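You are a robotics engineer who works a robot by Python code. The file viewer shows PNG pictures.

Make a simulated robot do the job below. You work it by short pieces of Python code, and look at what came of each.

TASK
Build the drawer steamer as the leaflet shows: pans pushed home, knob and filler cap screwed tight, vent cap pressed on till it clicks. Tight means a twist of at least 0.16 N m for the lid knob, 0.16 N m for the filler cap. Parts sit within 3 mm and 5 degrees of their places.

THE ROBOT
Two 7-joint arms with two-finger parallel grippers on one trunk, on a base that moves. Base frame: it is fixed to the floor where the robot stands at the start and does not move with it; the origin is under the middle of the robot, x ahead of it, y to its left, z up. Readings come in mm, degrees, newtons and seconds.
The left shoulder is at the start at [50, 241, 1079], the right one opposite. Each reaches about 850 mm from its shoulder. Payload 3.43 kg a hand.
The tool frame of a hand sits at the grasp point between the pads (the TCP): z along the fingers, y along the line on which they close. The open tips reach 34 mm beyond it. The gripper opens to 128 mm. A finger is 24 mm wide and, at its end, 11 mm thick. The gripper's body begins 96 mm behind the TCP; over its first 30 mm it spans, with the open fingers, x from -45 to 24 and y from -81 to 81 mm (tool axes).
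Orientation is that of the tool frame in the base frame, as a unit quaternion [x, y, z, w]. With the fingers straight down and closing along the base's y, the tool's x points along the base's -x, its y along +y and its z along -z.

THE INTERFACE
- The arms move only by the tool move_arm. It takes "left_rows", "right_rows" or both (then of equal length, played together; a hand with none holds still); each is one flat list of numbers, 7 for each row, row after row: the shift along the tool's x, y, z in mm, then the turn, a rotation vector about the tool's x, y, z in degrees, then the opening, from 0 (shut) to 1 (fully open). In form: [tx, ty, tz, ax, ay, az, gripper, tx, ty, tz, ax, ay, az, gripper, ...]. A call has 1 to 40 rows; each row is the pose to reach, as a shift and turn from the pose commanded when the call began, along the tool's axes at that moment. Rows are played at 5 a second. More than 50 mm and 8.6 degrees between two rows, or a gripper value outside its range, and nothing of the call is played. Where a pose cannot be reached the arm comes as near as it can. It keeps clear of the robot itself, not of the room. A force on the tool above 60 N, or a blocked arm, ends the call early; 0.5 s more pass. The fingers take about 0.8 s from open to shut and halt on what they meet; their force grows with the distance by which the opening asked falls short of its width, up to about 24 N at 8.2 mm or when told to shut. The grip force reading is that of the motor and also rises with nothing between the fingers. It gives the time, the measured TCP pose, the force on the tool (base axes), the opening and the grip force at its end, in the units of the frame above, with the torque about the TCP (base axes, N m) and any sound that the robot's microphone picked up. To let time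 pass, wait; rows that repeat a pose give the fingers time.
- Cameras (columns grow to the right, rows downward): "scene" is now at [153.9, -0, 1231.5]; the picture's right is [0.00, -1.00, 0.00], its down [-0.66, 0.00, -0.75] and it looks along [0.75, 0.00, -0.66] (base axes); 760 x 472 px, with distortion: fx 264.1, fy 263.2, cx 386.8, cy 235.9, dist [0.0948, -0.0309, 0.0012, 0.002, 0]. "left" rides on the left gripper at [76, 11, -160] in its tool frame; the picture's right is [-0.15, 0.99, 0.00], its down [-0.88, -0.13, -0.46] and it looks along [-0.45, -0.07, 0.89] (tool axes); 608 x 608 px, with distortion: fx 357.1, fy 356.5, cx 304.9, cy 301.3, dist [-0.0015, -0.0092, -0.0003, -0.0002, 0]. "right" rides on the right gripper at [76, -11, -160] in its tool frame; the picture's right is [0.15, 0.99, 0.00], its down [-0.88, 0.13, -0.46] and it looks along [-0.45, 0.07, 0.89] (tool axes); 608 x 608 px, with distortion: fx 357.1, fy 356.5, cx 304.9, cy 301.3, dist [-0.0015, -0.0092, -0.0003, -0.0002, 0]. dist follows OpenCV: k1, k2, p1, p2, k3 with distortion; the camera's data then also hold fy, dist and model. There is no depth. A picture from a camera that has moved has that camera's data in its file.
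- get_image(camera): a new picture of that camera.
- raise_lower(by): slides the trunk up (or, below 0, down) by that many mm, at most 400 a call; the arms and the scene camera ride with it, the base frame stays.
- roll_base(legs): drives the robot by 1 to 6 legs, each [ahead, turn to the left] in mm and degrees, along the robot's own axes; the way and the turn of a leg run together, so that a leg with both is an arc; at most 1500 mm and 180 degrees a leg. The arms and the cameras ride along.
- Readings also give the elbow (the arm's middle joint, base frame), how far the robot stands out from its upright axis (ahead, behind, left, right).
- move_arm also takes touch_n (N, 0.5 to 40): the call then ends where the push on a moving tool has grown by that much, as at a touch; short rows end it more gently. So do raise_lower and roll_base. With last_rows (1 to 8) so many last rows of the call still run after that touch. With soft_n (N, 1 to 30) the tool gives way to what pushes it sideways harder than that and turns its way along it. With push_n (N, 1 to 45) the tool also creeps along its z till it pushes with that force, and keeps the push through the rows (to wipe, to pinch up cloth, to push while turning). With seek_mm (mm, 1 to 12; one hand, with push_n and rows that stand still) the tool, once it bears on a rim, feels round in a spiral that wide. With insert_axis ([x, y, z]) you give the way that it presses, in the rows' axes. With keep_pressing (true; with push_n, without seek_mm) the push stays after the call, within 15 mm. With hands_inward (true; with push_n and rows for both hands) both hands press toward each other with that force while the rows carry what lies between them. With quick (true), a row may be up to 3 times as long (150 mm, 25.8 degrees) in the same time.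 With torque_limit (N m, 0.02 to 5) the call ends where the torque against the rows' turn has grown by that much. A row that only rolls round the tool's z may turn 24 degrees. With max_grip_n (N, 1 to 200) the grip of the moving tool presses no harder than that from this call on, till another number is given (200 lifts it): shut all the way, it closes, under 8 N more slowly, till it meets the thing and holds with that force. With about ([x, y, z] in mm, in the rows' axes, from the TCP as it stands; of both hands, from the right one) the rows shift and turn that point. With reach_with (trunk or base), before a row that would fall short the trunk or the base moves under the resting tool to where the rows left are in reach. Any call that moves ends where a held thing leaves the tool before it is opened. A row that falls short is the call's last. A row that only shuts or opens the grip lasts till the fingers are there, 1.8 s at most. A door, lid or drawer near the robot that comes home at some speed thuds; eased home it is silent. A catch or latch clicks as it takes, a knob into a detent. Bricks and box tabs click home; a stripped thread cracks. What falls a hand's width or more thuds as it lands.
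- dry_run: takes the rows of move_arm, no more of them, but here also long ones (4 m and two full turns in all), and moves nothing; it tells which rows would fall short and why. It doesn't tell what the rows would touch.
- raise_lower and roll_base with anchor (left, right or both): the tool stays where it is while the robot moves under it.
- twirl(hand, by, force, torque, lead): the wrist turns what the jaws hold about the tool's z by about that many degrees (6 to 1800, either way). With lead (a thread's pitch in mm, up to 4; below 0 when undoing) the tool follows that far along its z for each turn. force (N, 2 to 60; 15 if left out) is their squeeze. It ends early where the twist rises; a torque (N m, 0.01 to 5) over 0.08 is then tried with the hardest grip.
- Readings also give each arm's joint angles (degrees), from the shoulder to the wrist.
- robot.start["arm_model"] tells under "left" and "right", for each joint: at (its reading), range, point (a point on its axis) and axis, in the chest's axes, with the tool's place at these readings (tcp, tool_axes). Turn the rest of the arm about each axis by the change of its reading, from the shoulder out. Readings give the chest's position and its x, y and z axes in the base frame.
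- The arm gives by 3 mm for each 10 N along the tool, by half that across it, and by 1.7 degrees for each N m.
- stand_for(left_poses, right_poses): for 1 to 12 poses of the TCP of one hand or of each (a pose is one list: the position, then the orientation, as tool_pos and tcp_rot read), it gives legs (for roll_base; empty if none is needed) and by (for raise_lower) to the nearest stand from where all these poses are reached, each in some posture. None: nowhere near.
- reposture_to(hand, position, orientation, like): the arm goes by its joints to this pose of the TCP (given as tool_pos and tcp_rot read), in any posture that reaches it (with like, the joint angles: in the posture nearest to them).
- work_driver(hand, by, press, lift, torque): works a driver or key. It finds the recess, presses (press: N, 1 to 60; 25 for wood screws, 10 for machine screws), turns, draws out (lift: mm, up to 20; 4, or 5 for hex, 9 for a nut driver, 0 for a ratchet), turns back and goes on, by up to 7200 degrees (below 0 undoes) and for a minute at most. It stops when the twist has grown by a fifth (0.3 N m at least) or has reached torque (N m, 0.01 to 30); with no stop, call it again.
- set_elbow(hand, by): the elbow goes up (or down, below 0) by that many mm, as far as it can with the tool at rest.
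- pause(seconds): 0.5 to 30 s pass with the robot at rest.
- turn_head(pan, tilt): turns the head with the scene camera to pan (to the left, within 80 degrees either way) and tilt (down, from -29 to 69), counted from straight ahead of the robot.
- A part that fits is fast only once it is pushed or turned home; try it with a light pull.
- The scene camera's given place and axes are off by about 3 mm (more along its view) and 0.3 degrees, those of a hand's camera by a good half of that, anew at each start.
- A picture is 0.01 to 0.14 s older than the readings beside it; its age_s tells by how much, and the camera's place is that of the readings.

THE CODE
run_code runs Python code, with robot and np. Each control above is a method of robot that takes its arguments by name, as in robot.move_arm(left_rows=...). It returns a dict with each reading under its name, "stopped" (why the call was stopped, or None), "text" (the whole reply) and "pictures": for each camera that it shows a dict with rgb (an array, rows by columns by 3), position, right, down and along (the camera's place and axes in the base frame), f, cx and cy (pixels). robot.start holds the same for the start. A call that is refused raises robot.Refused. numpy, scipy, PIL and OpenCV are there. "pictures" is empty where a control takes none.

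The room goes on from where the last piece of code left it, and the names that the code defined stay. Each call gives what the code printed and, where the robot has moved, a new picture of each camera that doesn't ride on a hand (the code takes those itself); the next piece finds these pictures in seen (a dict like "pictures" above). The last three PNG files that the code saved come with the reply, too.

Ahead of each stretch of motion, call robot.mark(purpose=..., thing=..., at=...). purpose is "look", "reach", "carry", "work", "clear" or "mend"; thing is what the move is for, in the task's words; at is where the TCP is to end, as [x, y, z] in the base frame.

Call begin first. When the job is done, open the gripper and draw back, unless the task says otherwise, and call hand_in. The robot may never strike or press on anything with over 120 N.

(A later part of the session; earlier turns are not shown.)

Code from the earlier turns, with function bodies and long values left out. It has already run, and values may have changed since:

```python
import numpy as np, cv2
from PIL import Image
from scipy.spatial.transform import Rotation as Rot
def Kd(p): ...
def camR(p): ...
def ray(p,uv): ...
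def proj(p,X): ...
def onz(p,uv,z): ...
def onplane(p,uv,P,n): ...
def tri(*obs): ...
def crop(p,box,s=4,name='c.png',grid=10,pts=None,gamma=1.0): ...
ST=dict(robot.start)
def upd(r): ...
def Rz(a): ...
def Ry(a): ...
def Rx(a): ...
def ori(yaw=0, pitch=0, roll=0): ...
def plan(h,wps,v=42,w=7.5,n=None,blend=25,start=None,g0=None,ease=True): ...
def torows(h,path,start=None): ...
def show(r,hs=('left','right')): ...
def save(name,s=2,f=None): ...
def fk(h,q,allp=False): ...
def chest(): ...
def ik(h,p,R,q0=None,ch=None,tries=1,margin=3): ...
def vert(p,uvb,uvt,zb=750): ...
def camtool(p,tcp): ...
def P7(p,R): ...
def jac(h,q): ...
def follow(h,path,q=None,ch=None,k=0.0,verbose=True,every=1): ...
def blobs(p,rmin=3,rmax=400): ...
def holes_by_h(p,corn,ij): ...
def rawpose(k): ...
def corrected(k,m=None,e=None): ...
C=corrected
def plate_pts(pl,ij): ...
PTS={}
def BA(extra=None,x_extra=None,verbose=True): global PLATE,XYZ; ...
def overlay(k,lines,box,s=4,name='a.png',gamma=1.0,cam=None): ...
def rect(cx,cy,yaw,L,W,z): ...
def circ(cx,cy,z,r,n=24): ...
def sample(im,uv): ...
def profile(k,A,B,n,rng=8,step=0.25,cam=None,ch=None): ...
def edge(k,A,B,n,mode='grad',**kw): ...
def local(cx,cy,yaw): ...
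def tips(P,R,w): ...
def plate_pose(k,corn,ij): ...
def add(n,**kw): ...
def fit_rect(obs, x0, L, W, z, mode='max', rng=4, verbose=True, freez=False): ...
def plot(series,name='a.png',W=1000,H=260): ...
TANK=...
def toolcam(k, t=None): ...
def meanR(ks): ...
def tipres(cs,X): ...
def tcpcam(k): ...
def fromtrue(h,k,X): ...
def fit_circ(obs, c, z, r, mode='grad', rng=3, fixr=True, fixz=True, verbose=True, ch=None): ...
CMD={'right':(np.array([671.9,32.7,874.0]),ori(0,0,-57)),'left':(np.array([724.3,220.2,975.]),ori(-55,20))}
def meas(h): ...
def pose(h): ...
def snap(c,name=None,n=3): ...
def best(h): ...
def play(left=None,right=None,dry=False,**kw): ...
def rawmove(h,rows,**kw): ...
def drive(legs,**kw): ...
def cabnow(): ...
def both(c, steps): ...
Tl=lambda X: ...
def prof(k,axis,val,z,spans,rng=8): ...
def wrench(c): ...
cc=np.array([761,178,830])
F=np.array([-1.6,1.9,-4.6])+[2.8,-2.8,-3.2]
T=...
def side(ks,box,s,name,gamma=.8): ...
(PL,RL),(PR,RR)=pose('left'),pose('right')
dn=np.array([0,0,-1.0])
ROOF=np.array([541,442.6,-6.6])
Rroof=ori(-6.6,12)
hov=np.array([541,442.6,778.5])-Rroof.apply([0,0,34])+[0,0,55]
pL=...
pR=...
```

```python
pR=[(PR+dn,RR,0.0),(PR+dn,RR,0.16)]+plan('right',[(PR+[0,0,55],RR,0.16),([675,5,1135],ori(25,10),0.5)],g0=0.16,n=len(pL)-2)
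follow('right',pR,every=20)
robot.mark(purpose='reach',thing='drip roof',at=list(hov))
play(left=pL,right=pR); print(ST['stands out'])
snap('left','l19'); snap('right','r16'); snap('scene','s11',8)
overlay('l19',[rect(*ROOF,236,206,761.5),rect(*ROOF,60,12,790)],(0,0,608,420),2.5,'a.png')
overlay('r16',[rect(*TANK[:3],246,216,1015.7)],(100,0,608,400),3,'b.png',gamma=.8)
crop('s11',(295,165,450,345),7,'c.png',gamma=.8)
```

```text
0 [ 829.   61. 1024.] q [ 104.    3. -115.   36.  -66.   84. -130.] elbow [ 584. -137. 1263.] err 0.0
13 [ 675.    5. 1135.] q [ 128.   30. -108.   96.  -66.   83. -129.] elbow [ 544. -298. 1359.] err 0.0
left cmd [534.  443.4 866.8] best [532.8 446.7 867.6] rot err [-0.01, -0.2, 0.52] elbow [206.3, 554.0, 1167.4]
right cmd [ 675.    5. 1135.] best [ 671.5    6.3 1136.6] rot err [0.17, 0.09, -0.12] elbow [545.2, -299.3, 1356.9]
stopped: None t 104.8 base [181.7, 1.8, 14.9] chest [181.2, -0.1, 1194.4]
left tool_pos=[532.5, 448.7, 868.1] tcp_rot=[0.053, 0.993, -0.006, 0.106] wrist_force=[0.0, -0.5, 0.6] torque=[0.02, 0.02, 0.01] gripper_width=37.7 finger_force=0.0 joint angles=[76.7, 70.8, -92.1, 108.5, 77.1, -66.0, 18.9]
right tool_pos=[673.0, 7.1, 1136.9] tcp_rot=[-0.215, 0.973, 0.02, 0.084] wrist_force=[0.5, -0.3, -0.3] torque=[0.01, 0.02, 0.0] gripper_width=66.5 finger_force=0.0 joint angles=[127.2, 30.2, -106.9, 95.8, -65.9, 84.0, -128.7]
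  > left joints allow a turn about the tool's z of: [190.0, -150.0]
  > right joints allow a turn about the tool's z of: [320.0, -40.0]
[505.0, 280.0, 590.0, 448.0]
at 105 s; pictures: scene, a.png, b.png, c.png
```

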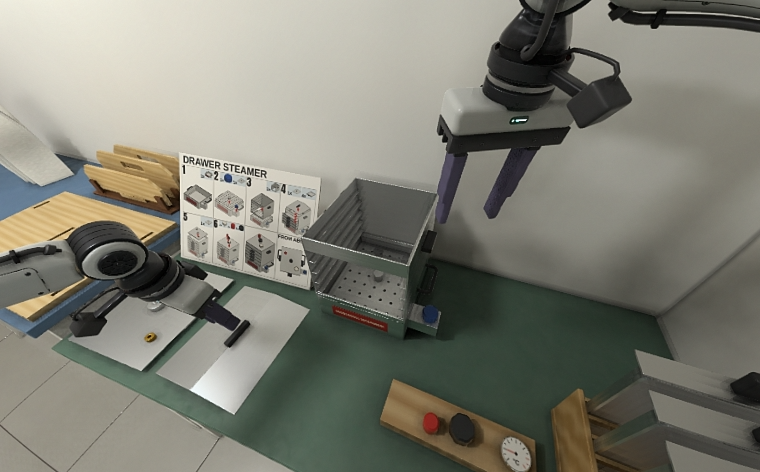

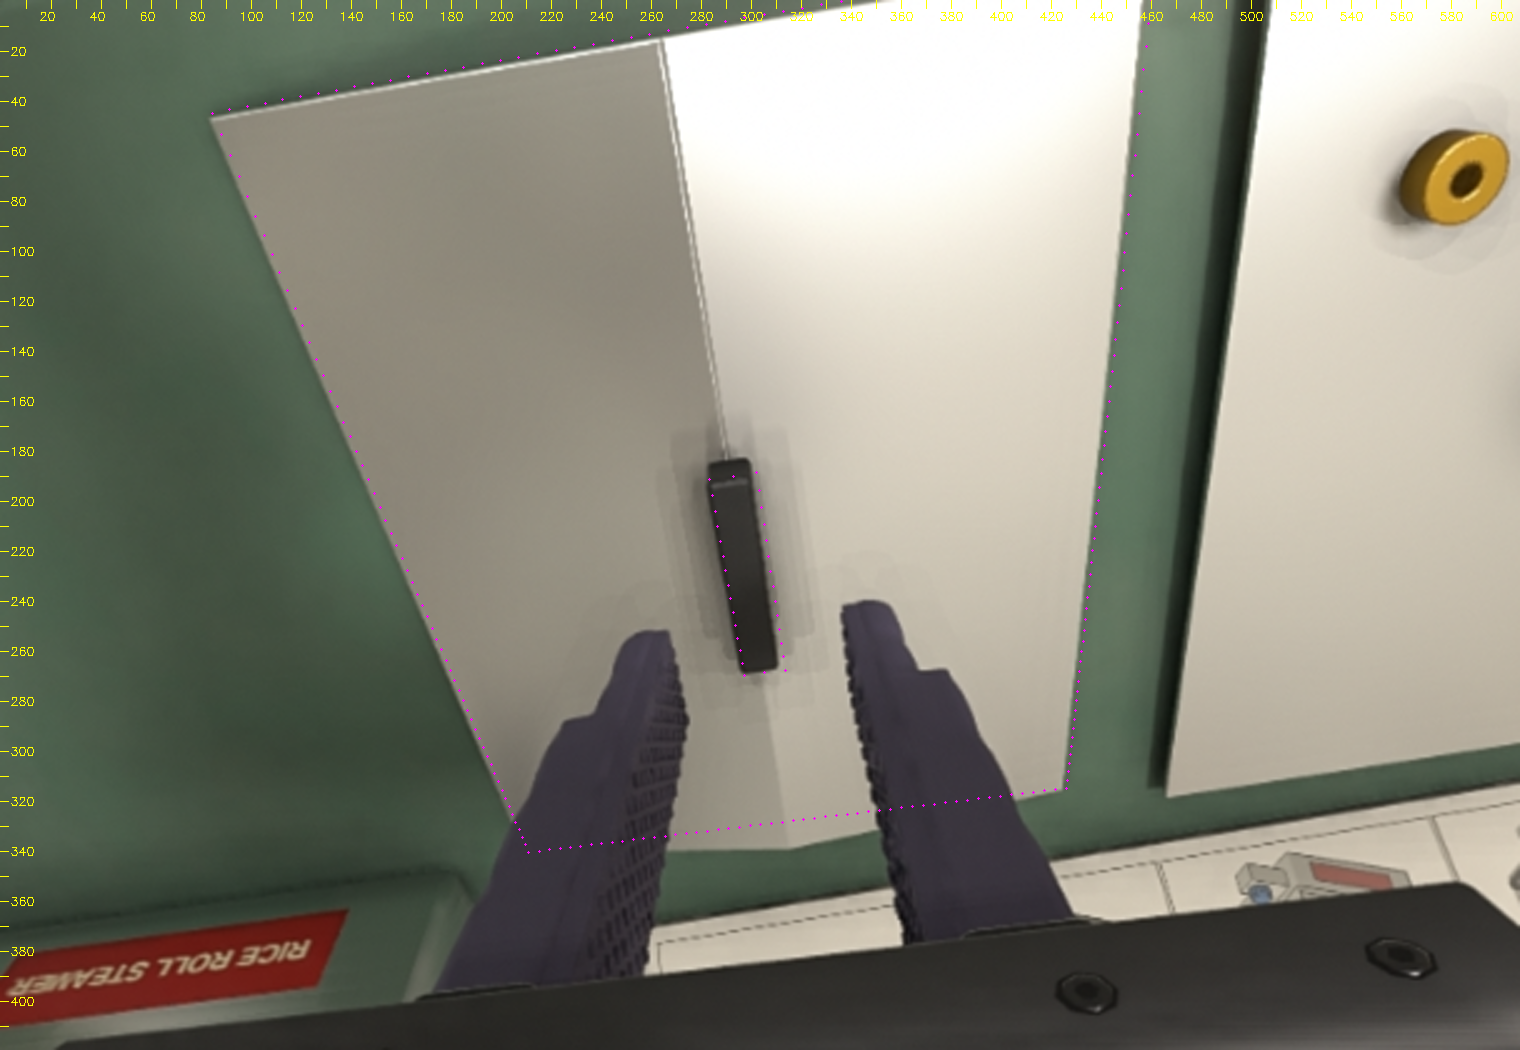

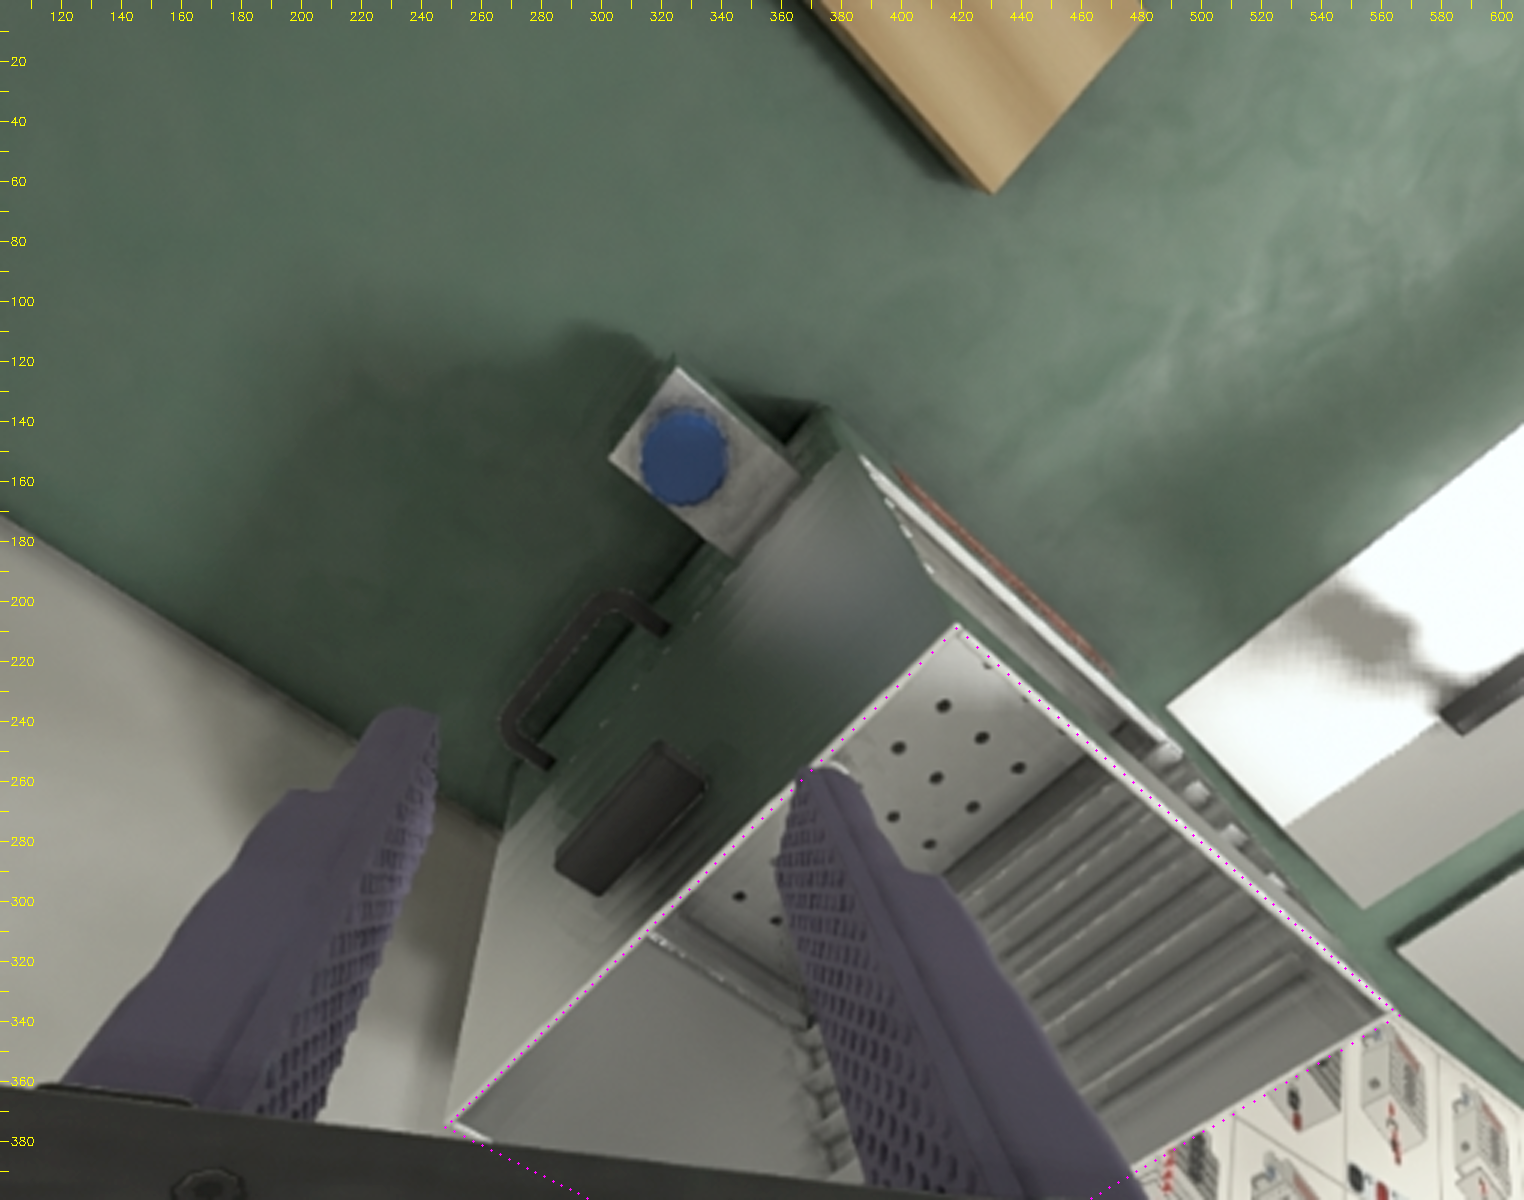

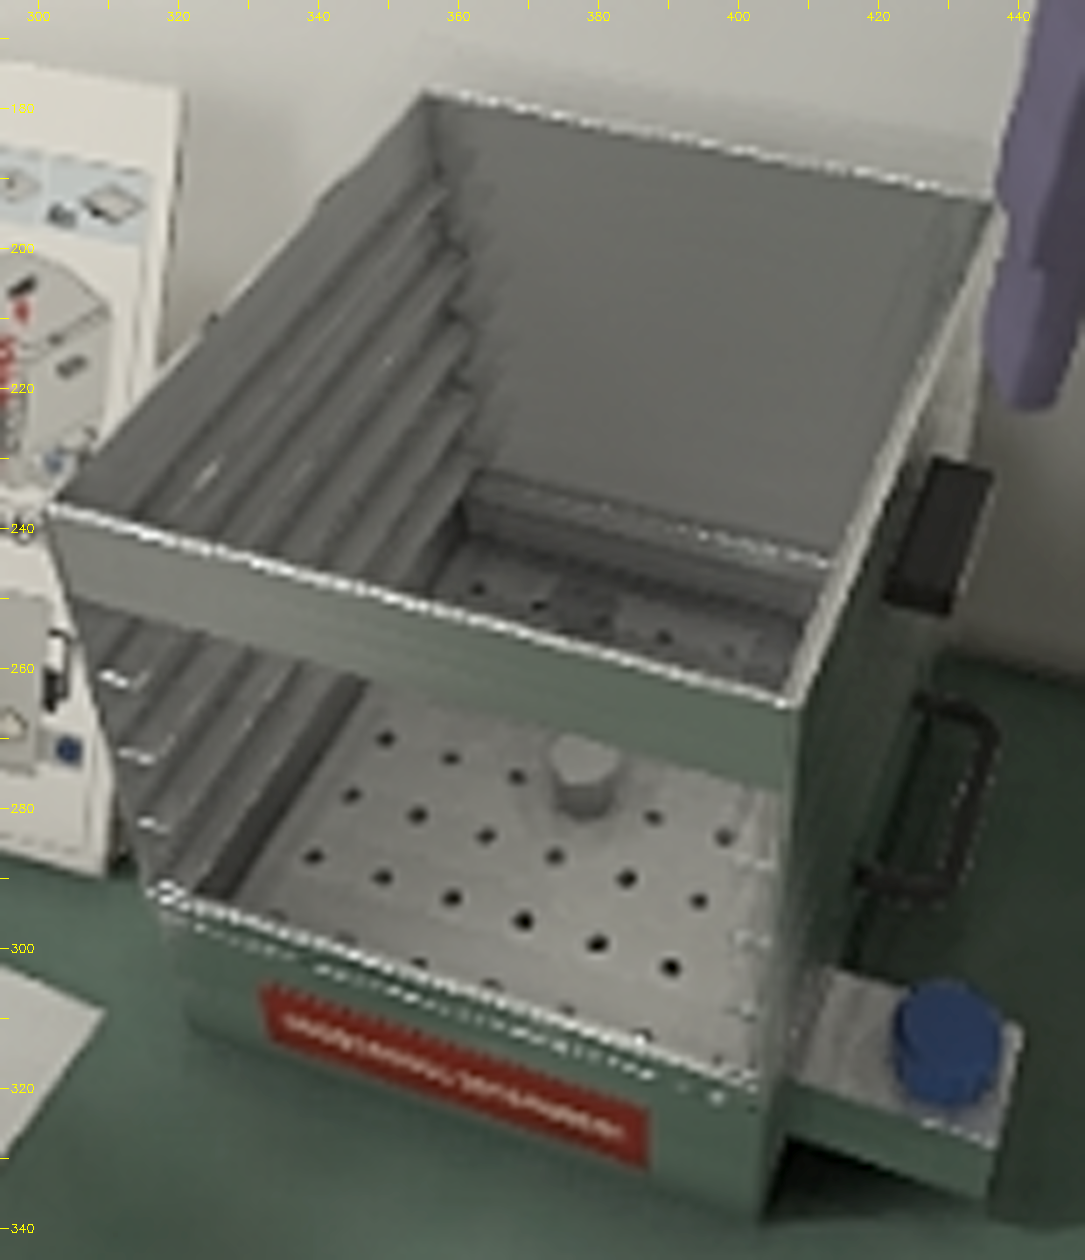

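```python
add('roofFR',l19=(83.5,47)); add('roofBL',l19=(425.5,315.5)); add('roofF',l19=(264,15.5)); add('roofB',l19=(315.5,339)); add('brass',l19=(586,71.3)); add('lidBR',l19=(466.3,318.3))
for n in ['roofFR','roofFL','roofBR','roofBL','roofF','roofB','lidFR','lidBR','lidBL','brass']: print(n,tri(*[(C(k),uv) for k,uv in PTS[n].items()]))
print(tri((C('l19'),(303.5,267.7)),(C('r1'),(544,251.3)),(C('s4'),(162,366.5)),(C('l0'),(424.5,314))))
p=C('l19'); print([onz(p,uv,z) for uv,z in(((83.5,47),761.5),((425.5,315.5),761.5),((264,15.5),776.5),((315.5,339),776.5),((291.3,192),789),((303.5,267.7),789),((290.7,183.3),776.5))])
print(tcpcam('l19')[0])
CTOP=fit_rect([('r16','F',-95,95),('r16','R',-110,-60),('r16','R',20,110),('r16','L',-110,-20),('s11','B',-95,95),('s11','F',-95,95),('s11','R',-100,100)],TANK[:3],243,213,1015.7)
```

```text
roofFR (array([412.2, 353.6, 762. ]), [0.6, 1.1, 0.9, 0.2, 0.9])
roofFL (array([435.8, 558.2, 761.2]), [0.2, 0.3, 0.2])
roofBR (array([646.6, 326.5, 760.9]), [0.1, 0.1])
roofBL (array([669.1, 530.7, 763.5]), [0.9, 1.1, 1.0, 0.2, 0.4])
roofF (array([424.6, 455.3, 778. ]), [1.7, 0.5, 1.3, 0.3, 0.5])
roofB (array([656.9, 428.2, 778.1]), [0.5, 1.7, 1.7, 0.5, 0.8])
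lidFR (array([431.7, 583.3, 768.1]), [0.2, 0.2])
lidBR (array([676.5, 565.4, 770.6]), [0.5, 1.0, 1.2, 0.7])
lidBL (array([693.1, 786.3, 766.1]), [0.3, 0.3])
brass (array([489.3, 618.8, 782.9]), [2.0, 0.7, 1.1, 1.0])
(array([569.5, 438.1, 790.3]), [0.1, 1.0, 0.7, 1.6])
[array([412.8, 352.7, 761.5]), array([671.1, 530.8, 761.5]), array([425.1, 455.1, 776.5]), array([657.9, 427.3, 776.5]), array([512.8, 444.8, 789. ]), array([570.5, 438. , 789. ]), array([511.9, 444.7, 776.5])]
[532.9 445.9 867.3]
rect [759.68, 177.97, -4.84, 243.15, 213.7, 1015.7] [('r16', 'F', 0.0), ('r16', 'F', -0.1), ('r16', 'R', -0.2), ('r16', 'R', -0.4), ('r16', 'R', -0.2), ('r16', 'R', -0.2), ('r16', 'L', -0.0), ('r16', 'L', 0.1), ('s11', 'B', -0.3), ('s11', 'B', 0.3), ('s11', 'F', 0.2), ('s11', 'F', -0.1), ('s11', 'R', 1.0), ('s11', 'R', 0.4)]
at 105 s; pictures: none, as the robot has not moved
```

```python
def blend(h,f=0.8):
    B=best(h); CMD[h]=(CMD[h][0]+f*(B[0]-CMD[h][0]),CMD[h][1]*Rot.from_rotvec(f*(CMD[h][1].inv()*B[1]).as_rotvec()))
blend('left',0.75); blend('right',0.7)
Rroof=ori(-6.8,5); g=np.array([541.5,441.3,780])-Rroof.apply([0,0,34])
pL=plan('left',[(g+[0,0,15],Rroof,0.22),(g,Rroof,0.2)],v=16)
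robot.mark(purpose='reach',thing='drip roof',at=list(g))
play(left=pL)
snap('left','l20'); P,R=tcpcam('l20'); print('tip',P+R.apply([0,0,34]),onz(C('l20'),(0,0),762))
overlay('l20',[rect(541.5,441.3,-6.8,60,11,790)],(200,150,420,380),4,'a.png')
```

```text
left cmd [538.6 441.7 813.9] best [536.9 440.4 814.4] rot err [-0.03, -0.06, -0.33] elbow [246.6, 543.4, 1144.0]
stopped: None t 106.3 base [181.7, 1.8, 14.9] chest [181.2, -0.1, 1194.4]
left tool_pos=[538.4, 441.8, 814.6] tcp_rot=[0.062, 0.997, -0.003, 0.045] wrist_force=[0.4, 0.2, 0.8] torque=[-0.03, -0.02, -0.03] gripper_width=26.6 finger_force=0.1 joint angles=[72.7, 62.2, -94.0, 99.0, 77.1, -67.4, 17.3]
  > left joints allow a turn about the tool's z of: [190.0, -150.0]
tip [539.2 439.4 780.4] [383.1 341.8 762. ]
at 106 s; pictures: scene, a.png
```

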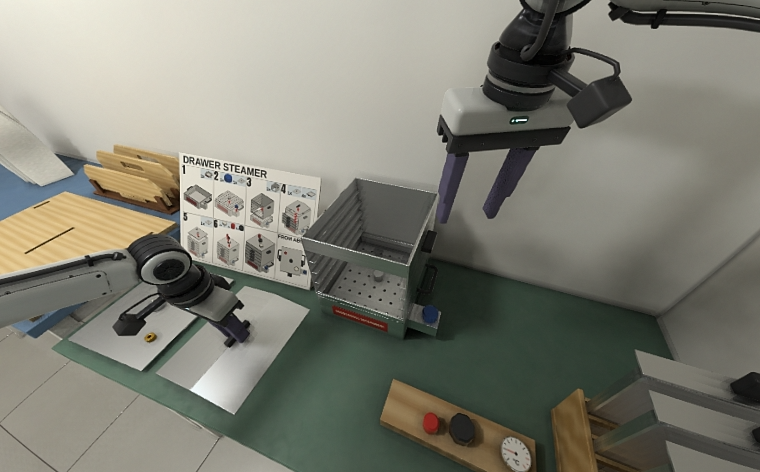

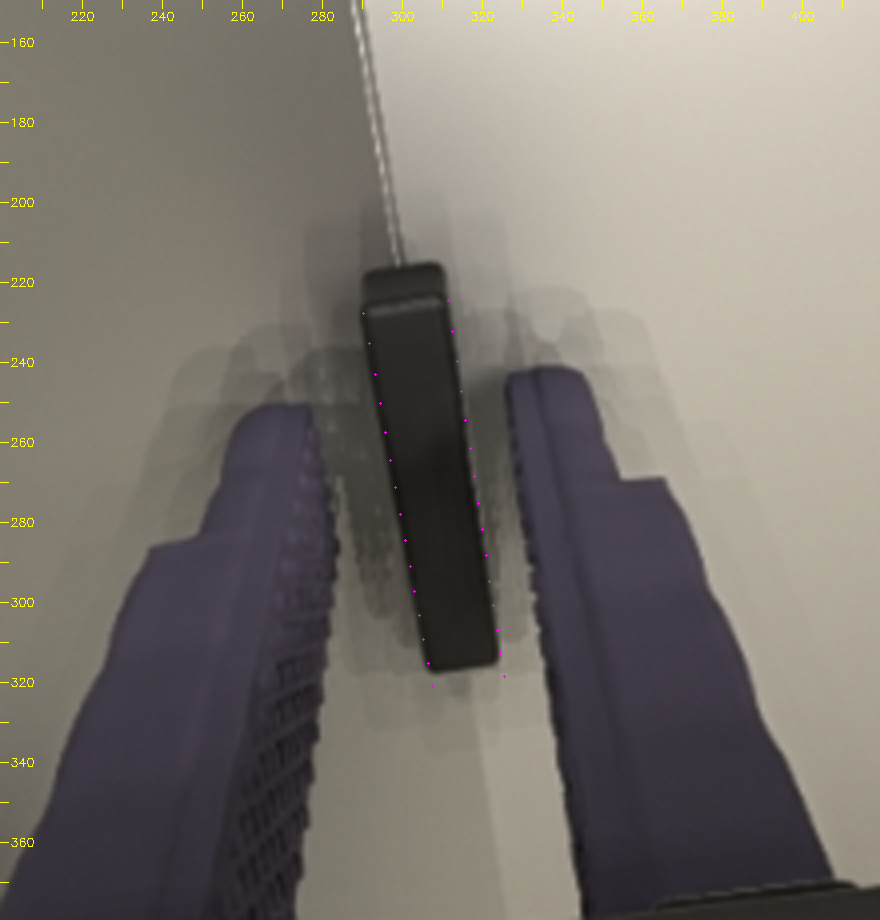

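```python
P,R=pose('left'); P=P+[0.8,1.3,-0.8]
play(left=[(P,R,0.12),(P,R,0.0)]); assert 8<ST['left_gripper_width']<13
snap('left','l21')
Rc_=ori(-4.8,5); off=np.array([0,0,779.3-761.5])
end=np.array([760.3,178.2,1025])+off-Rc_.apply([0,0,34])
pL=plan('left',[(P+[-3,0,60],R),([535,430,1070],R),([590,300,1108],None),(end+[-45,25,32],Rc_),(end+[0,0,14],Rc_),(end,Rc_)],v=38,blend=30)
for p in pL: print(p[0].round(),end=' ')
follow('left',pL,every=8); play(left=pL,dry=True)
robot.mark(purpose='carry',thing='drip roof',at=list(end))
play(left=pL)
snap('left','l22'); snap('right','r17'); snap('scene','s12',6)
overlay('l22',[rect(*CTOP[:3],240,210,1015.7)],(0,0,608,420),2.5,'a.png'); overlay('r17',[rect(*CTOP[:3],240,210,1015.7)],(220,150,608,400),4,'b.png')
```

```text
left cmd [539.4 443.  813.1] best [537.3 441.8 813. ] rot err [-0.03, -0.14, -0.19] elbow [249.3, 542.0, 1142.2]
stopped: None t 107.1 base [181.7, 1.8, 14.9] chest [181.2, -0.1, 1194.4]
left tool_pos=[537.7, 441.6, 814.1] tcp_rot=[0.061, 0.997, -0.003, 0.045] wrist_force=[0.2, -1.0, 0.4] torque=[-0.01, 0.01, 0.05] gripper_width=11.7 finger_force=23.9 joint angles=[72.5, 62.2, -94.0, 98.8, 77.0, -67.3, 17.2]
  > left joints allow a turn about the tool's z of: [190.0, -150.0]
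[539. 443. 821.] [538. 443. 844.] [537. 442. 880.] [536. 440. 918.] [536. 438. 956.] [536. 435. 994.] [ 535.  433. 1032.] [ 538.  423. 1064.] [ 549.  397. 1080.] [ 563.  363. 1090.] [ 578.  329. 1100.] [ 597.  298. 1107.] [ 624.  273. 1108.] [ 654.  250. 1108.] [ 684.  226. 1109.] [ 714.  204. 1106.] [ 742.  187. 1095.] [ 757.  179. 1084.] [ 757.  178. 1077.] 0 [539. 443. 821.] q [ 73.  62. -94.  99.  78. -68.  17.] elbow [ 249.  542. 1147.] err 0.0
8 [ 549.  397. 1080.] q [  99.   58.  -80.  103.   97. -102.   25.] elbow [ 275.  535. 1228.] err 0.0
16 [ 742.  187. 1095.] q [102.   3. -84.  48.  93. -98.  26.] elbow [ 461.  322. 1262.] err 0.0
18 [ 757.  178. 1077.] q [101.  -1. -85.  41.  92. -96.  23.] elbow [ 467.  300. 1253.] err 0.0
19 rows: every row is in reach
left cmd [ 757.3  178.4 1076.7] best [ 756.4  174.9 1075.5] rot err [0.08, 0.2, 0.12] elbow [468.3, 299.7, 1250.3]
stopped: None t 111.4 base [181.7, 1.8, 14.9] chest [181.1, 0.0, 1197.0]
left tool_pos=[757.1, 174.9, 1076.0] tcp_rot=[0.041, 0.998, -0.001, 0.042] wrist_force=[0.5, 0.2, -3.0] torque=[0.03, 0.06, 0.0] gripper_width=11.7 finger_force=24.1 joint angles=[99.9, -1.0, -84.1, 41.6, 90.4, -96.8, 23.3]
  > left joints allow a turn about the tool's z of: [190.0, -150.0]
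at 111 s; pictures: scene, a.png, b.png
```

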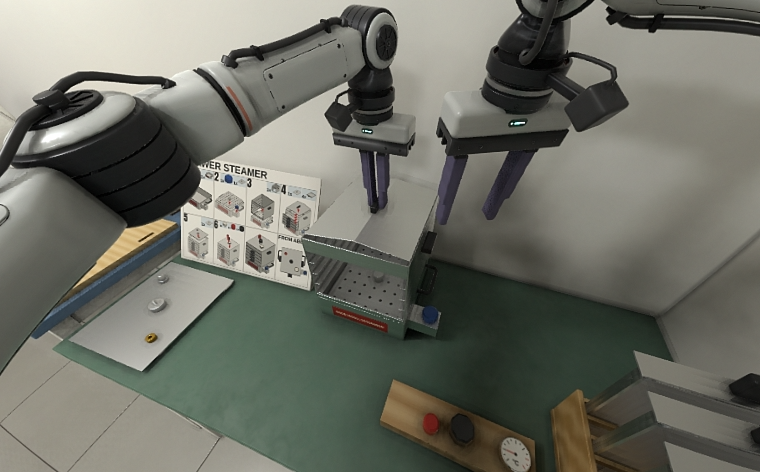

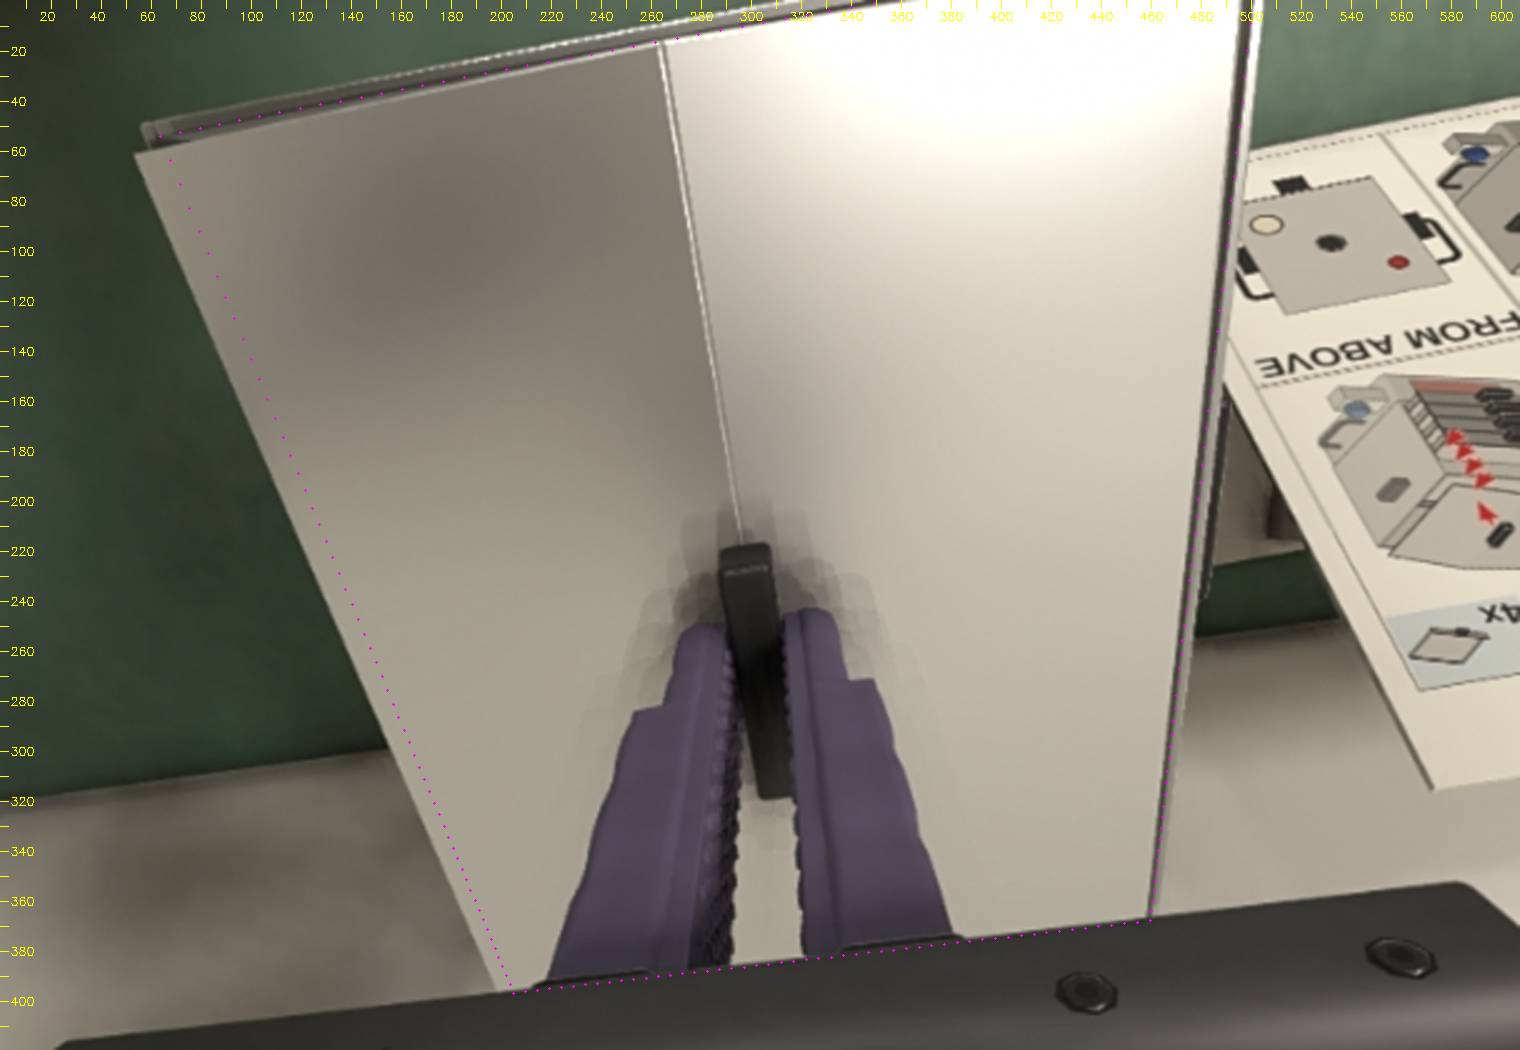

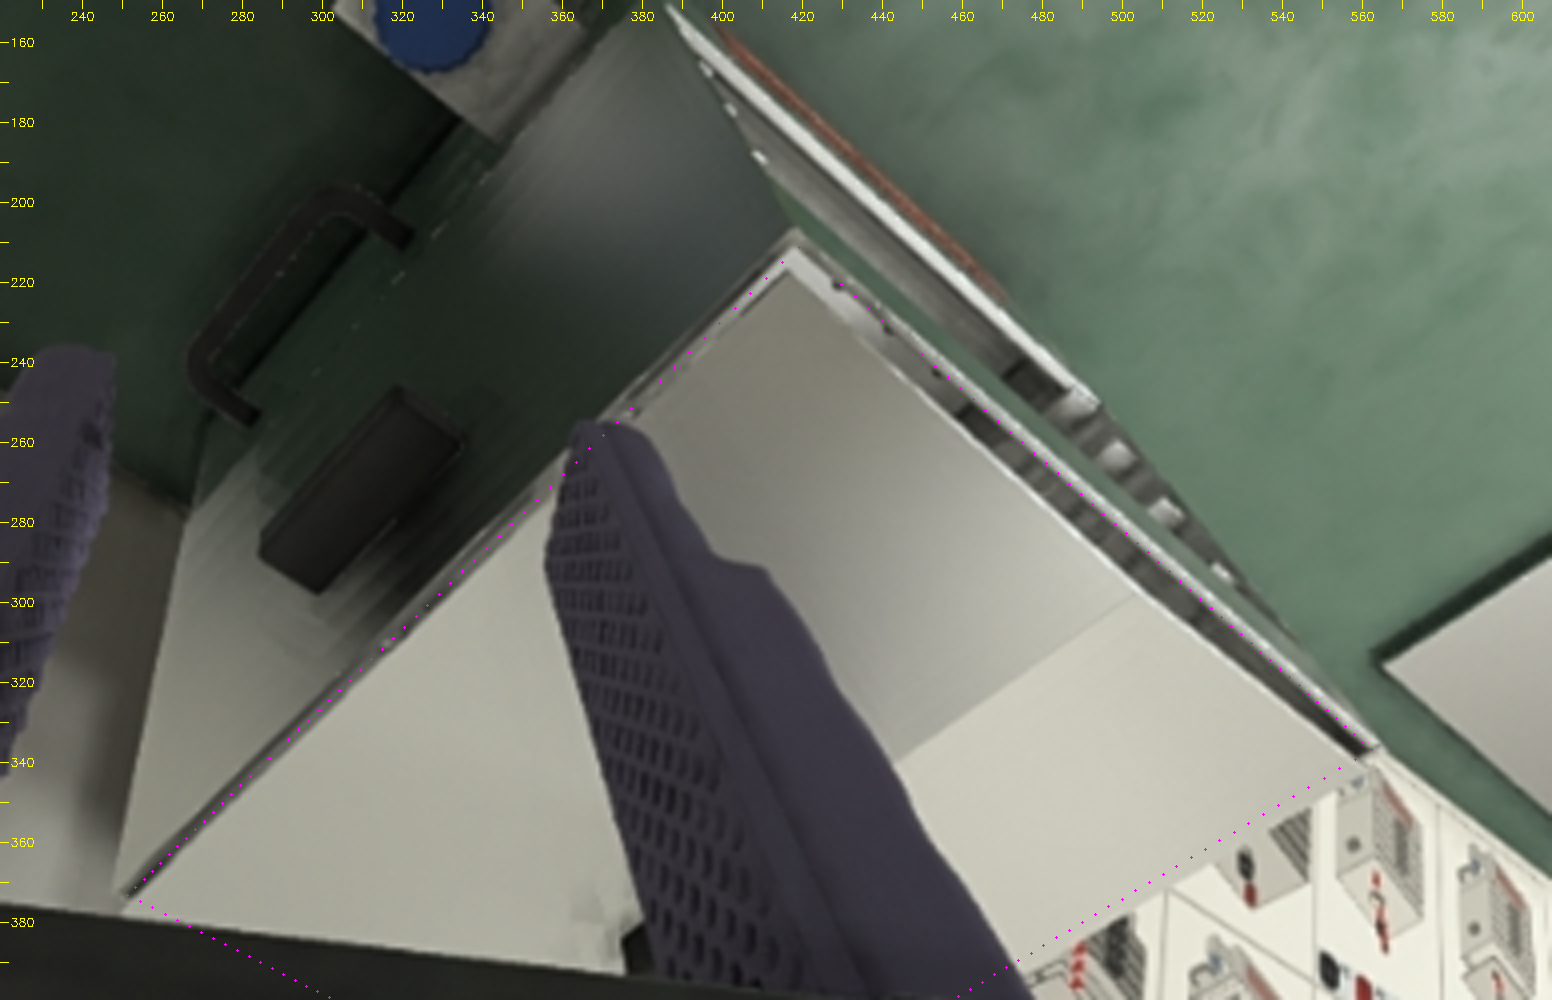

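```python
Lt=local(*CTOP[:3]); ex=Rz(CTOP[2]).apply([1,0,0]); ey=Rz(CTOP[2]).apply([0,1,0])
Tl=lambda X:Rz(-CTOP[2]).apply(np.array(X)-[CTOP[0],CTOP[1],0])
p=C('l22')
print('roof FR',Tl(onz(p,(53.3,61),1024)),tri((p,(53.3,61)),(C('r17'),(416.5,217)))[0],'cab FR outer',Tl(onz(p,(55.3,48.6),1015.7)),'ridge F',Tl(onz(p,(263.7,17),1040.3)))
print('r17 roof FR',Tl(onz(C('r17'),(416.5,217),1024)),'BR',Tl(onz(C('r17'),(249.5,377.5),1024)),'cab',Tl(onz(C('r17'),(418.3,206.7),1015.7)),Tl(onz(C('r17'),(247.5,373.5),1015.7)))
plot([prof('l22','y',104,1024,[(-110,-90),(-20,0),(70,90)]),prof('l22','y',104,1015.7,[(-110,-90),(-20,0),(70,90)]),prof('l22','x',-120,1015.7,[(-95,-75),(-20,0),(10,30)]),prof('l22','y',-104,1024,[(-110,-90),(-20,0),(40,60)])],'c.png',H=220)
```

```text
roof FR [-117.  -106.8 1024. ] [ 634.2   81.2 1023.7] cab FR outer [-122.6 -108.  1015.7] ridge F [-116.4   -3.7 1040.3]
r17 roof FR [-116.8 -107.2 1024. ] BR [ 118.4 -106.9 1024. ] cab [-122.  -108.2 1015.7] [ 123.1 -108.  1015.7]
at 111 s; pictures: c.png
```

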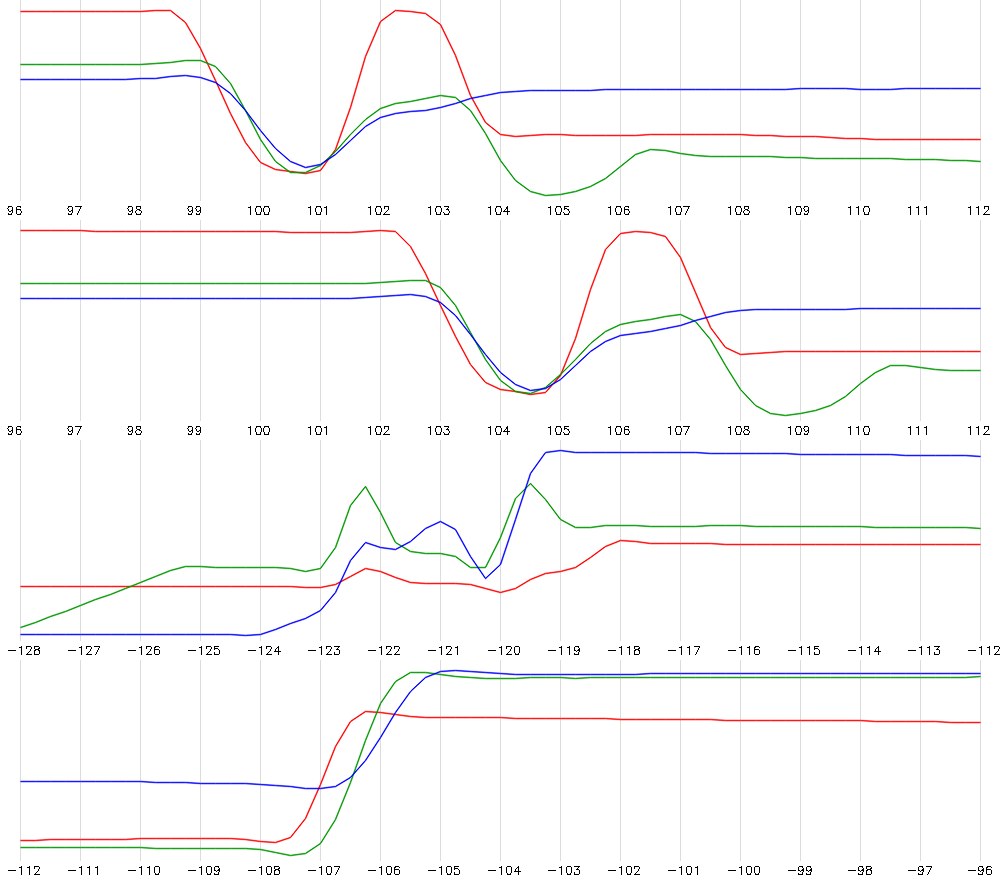

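```python
P,R=pose('left'); d=Rz(-4.8).apply([-0.9,2.3,0]); R2=Rz(-0.25)*R
play(left=[(P+d*.7+[0,0,-2],R2,0),(P+d+[0,0,-4.5],R2,0)])
snap('left','l23'); zr=761.5+tcpcam('l23')[0][2]-813
def ed(k,axis,val,z,a,b,mode,rng=3): 
    return round(float(val+edge(k,*((Lt(val,a,z),Lt(val,b,z),ex) if axis=='x' else (Lt(a,val,z),Lt(b,val,z),ey)),mode,rng=rng)),1)
print(zr,'roof right',[ed('l23','y',-104,zr,a,a+20,'up',4) for a in(-110,-20,40)],'roof left',[ed('l23','y',102,zr,a,a+20,'dn',3) for a in(-110,-20,70)],'cab left outer',[ed('l23','y',108,1015.7,a,a+20,'dn',2) for a in(-110,-20)])
crop('l23',(30,30,130,110),9,'a.png',gamma=.8)
```

```text
left cmd [ 756.6  180.8 1072.2] best [ 755.1  179.1 1072.1] rot err [0.05, 0.22, -0.26] elbow [468.7, 304.3, 1249.0]
stopped: None t 112.1 base [181.7, 1.8, 14.9] chest [181.1, 0.1, 1197.0]
left tool_pos=[756.2, 178.6, 1070.6] tcp_rot=[0.046, 0.998, -0.002, 0.041] wrist_force=[0.0, 0.5, -2.4] torque=[-0.03, 0.02, 0.01] gripper_width=11.7 finger_force=24.1 joint angles=[99.4, 0.0, -84.1, 43.0, 90.2, -96.5, 23.2]
  > left joints allow a turn about the tool's z of: [190.0, -150.0]
1021.2022590751883 roof right [-101.5, -104.8, -104.9] roof left [104.4, 104.2, 103.4] cab left outer [109.4, 106.6]
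at 112 s; pictures: scene, a.png
```

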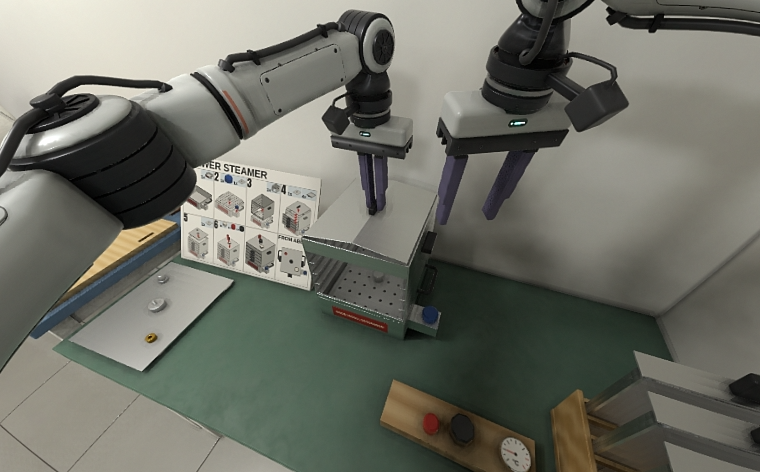

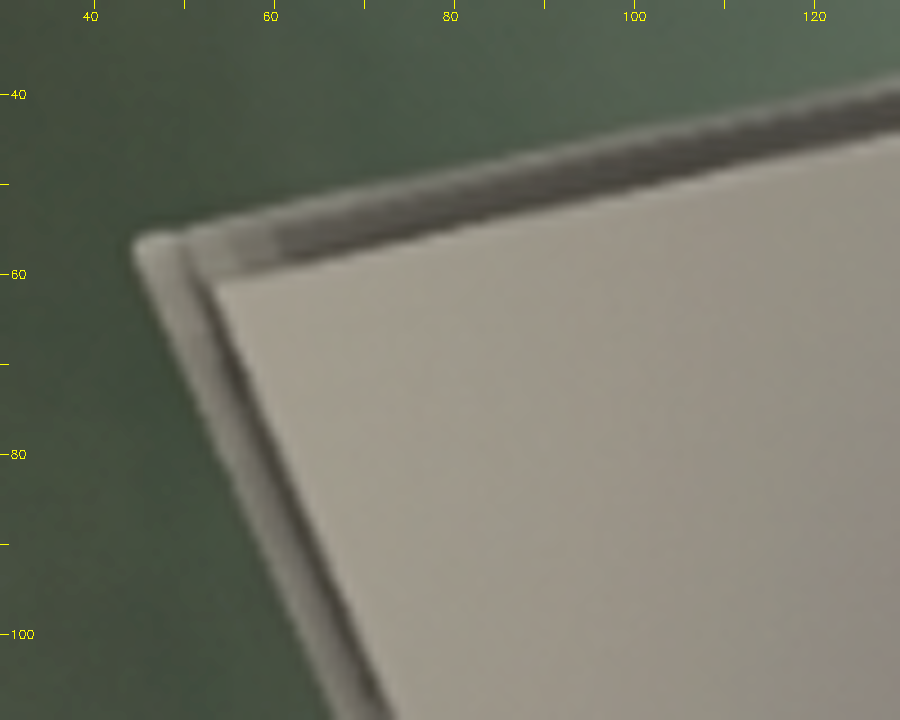

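```python
p=C('l23'); a=Tl(onz(p,(53.3,61),1020.6)); b=Tl(onz(p,(43.2,56.2),1015.7)); print(a,b,'gaps',a-b-[3,3,0])
corr=np.r_[np.clip(2-(a-b-[3,3,0])[:2],-1.5,1.5)*0.6,0]; print(corr)
P,R=pose('left'); d=Rz(-4.8).apply(corr); R2=Rz(0.15)*R
path=[(P+d+[0,0,-z],R2,0) for z in(1.5,4,8,12,16,20,24,28,32,36,40,44)]
robot.mark(purpose='carry',thing='drip roof',at=list(P+[0,0,-37]))
play(left=path,touch_n=3)
snap('left','l24'); print('roof edge z',761.5+tcpcam('l24')[0][2]-813); crop('l24',(0,0,608,420),2,'a.png',grid=20)
```

```text
[-120.1 -101.5 1020.6] [-123.4 -108.1 1015.7] gaps [0.3 3.6 4.9]
[ 0.9 -0.9  0. ]
left cmd [ 757.5  179.8 1037.8] best [ 756.7  179.4 1037.8] rot err [0.03, 0.09, 0.12] elbow [468.3, 312.0, 1233.8]
stopped: stopped in row 12 (left hand): the force on the tool changed by as much as was asked; the commanded pose now lies on the row's line, as far along as the tool got t 115.0 base [181.7, 1.8, 14.9] chest [181.0, -0.1, 1197.2]
left tool_pos=[756.5, 179.3, 1036.9] tcp_rot=[0.041, 0.998, -0.002, 0.042] wrist_force=[0.5, 0.8, -2.8] torque=[-0.01, 0.02, -0.01] gripper_width=11.7 finger_force=24.0 joint angles=[96.6, 1.1, -86.5, 45.5, 90.2, -92.7, 24.9]
  > left joints allow a turn about the tool's z of: [190.0, -140.0]
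  > stopped in row 12 (left hand): the force on the tool changed by as much as was asked; the commanded pose now lies on the row's line, as far along as the tool got
roof edge z 986.618506132952
at 115 s; pictures: scene, a.png
```

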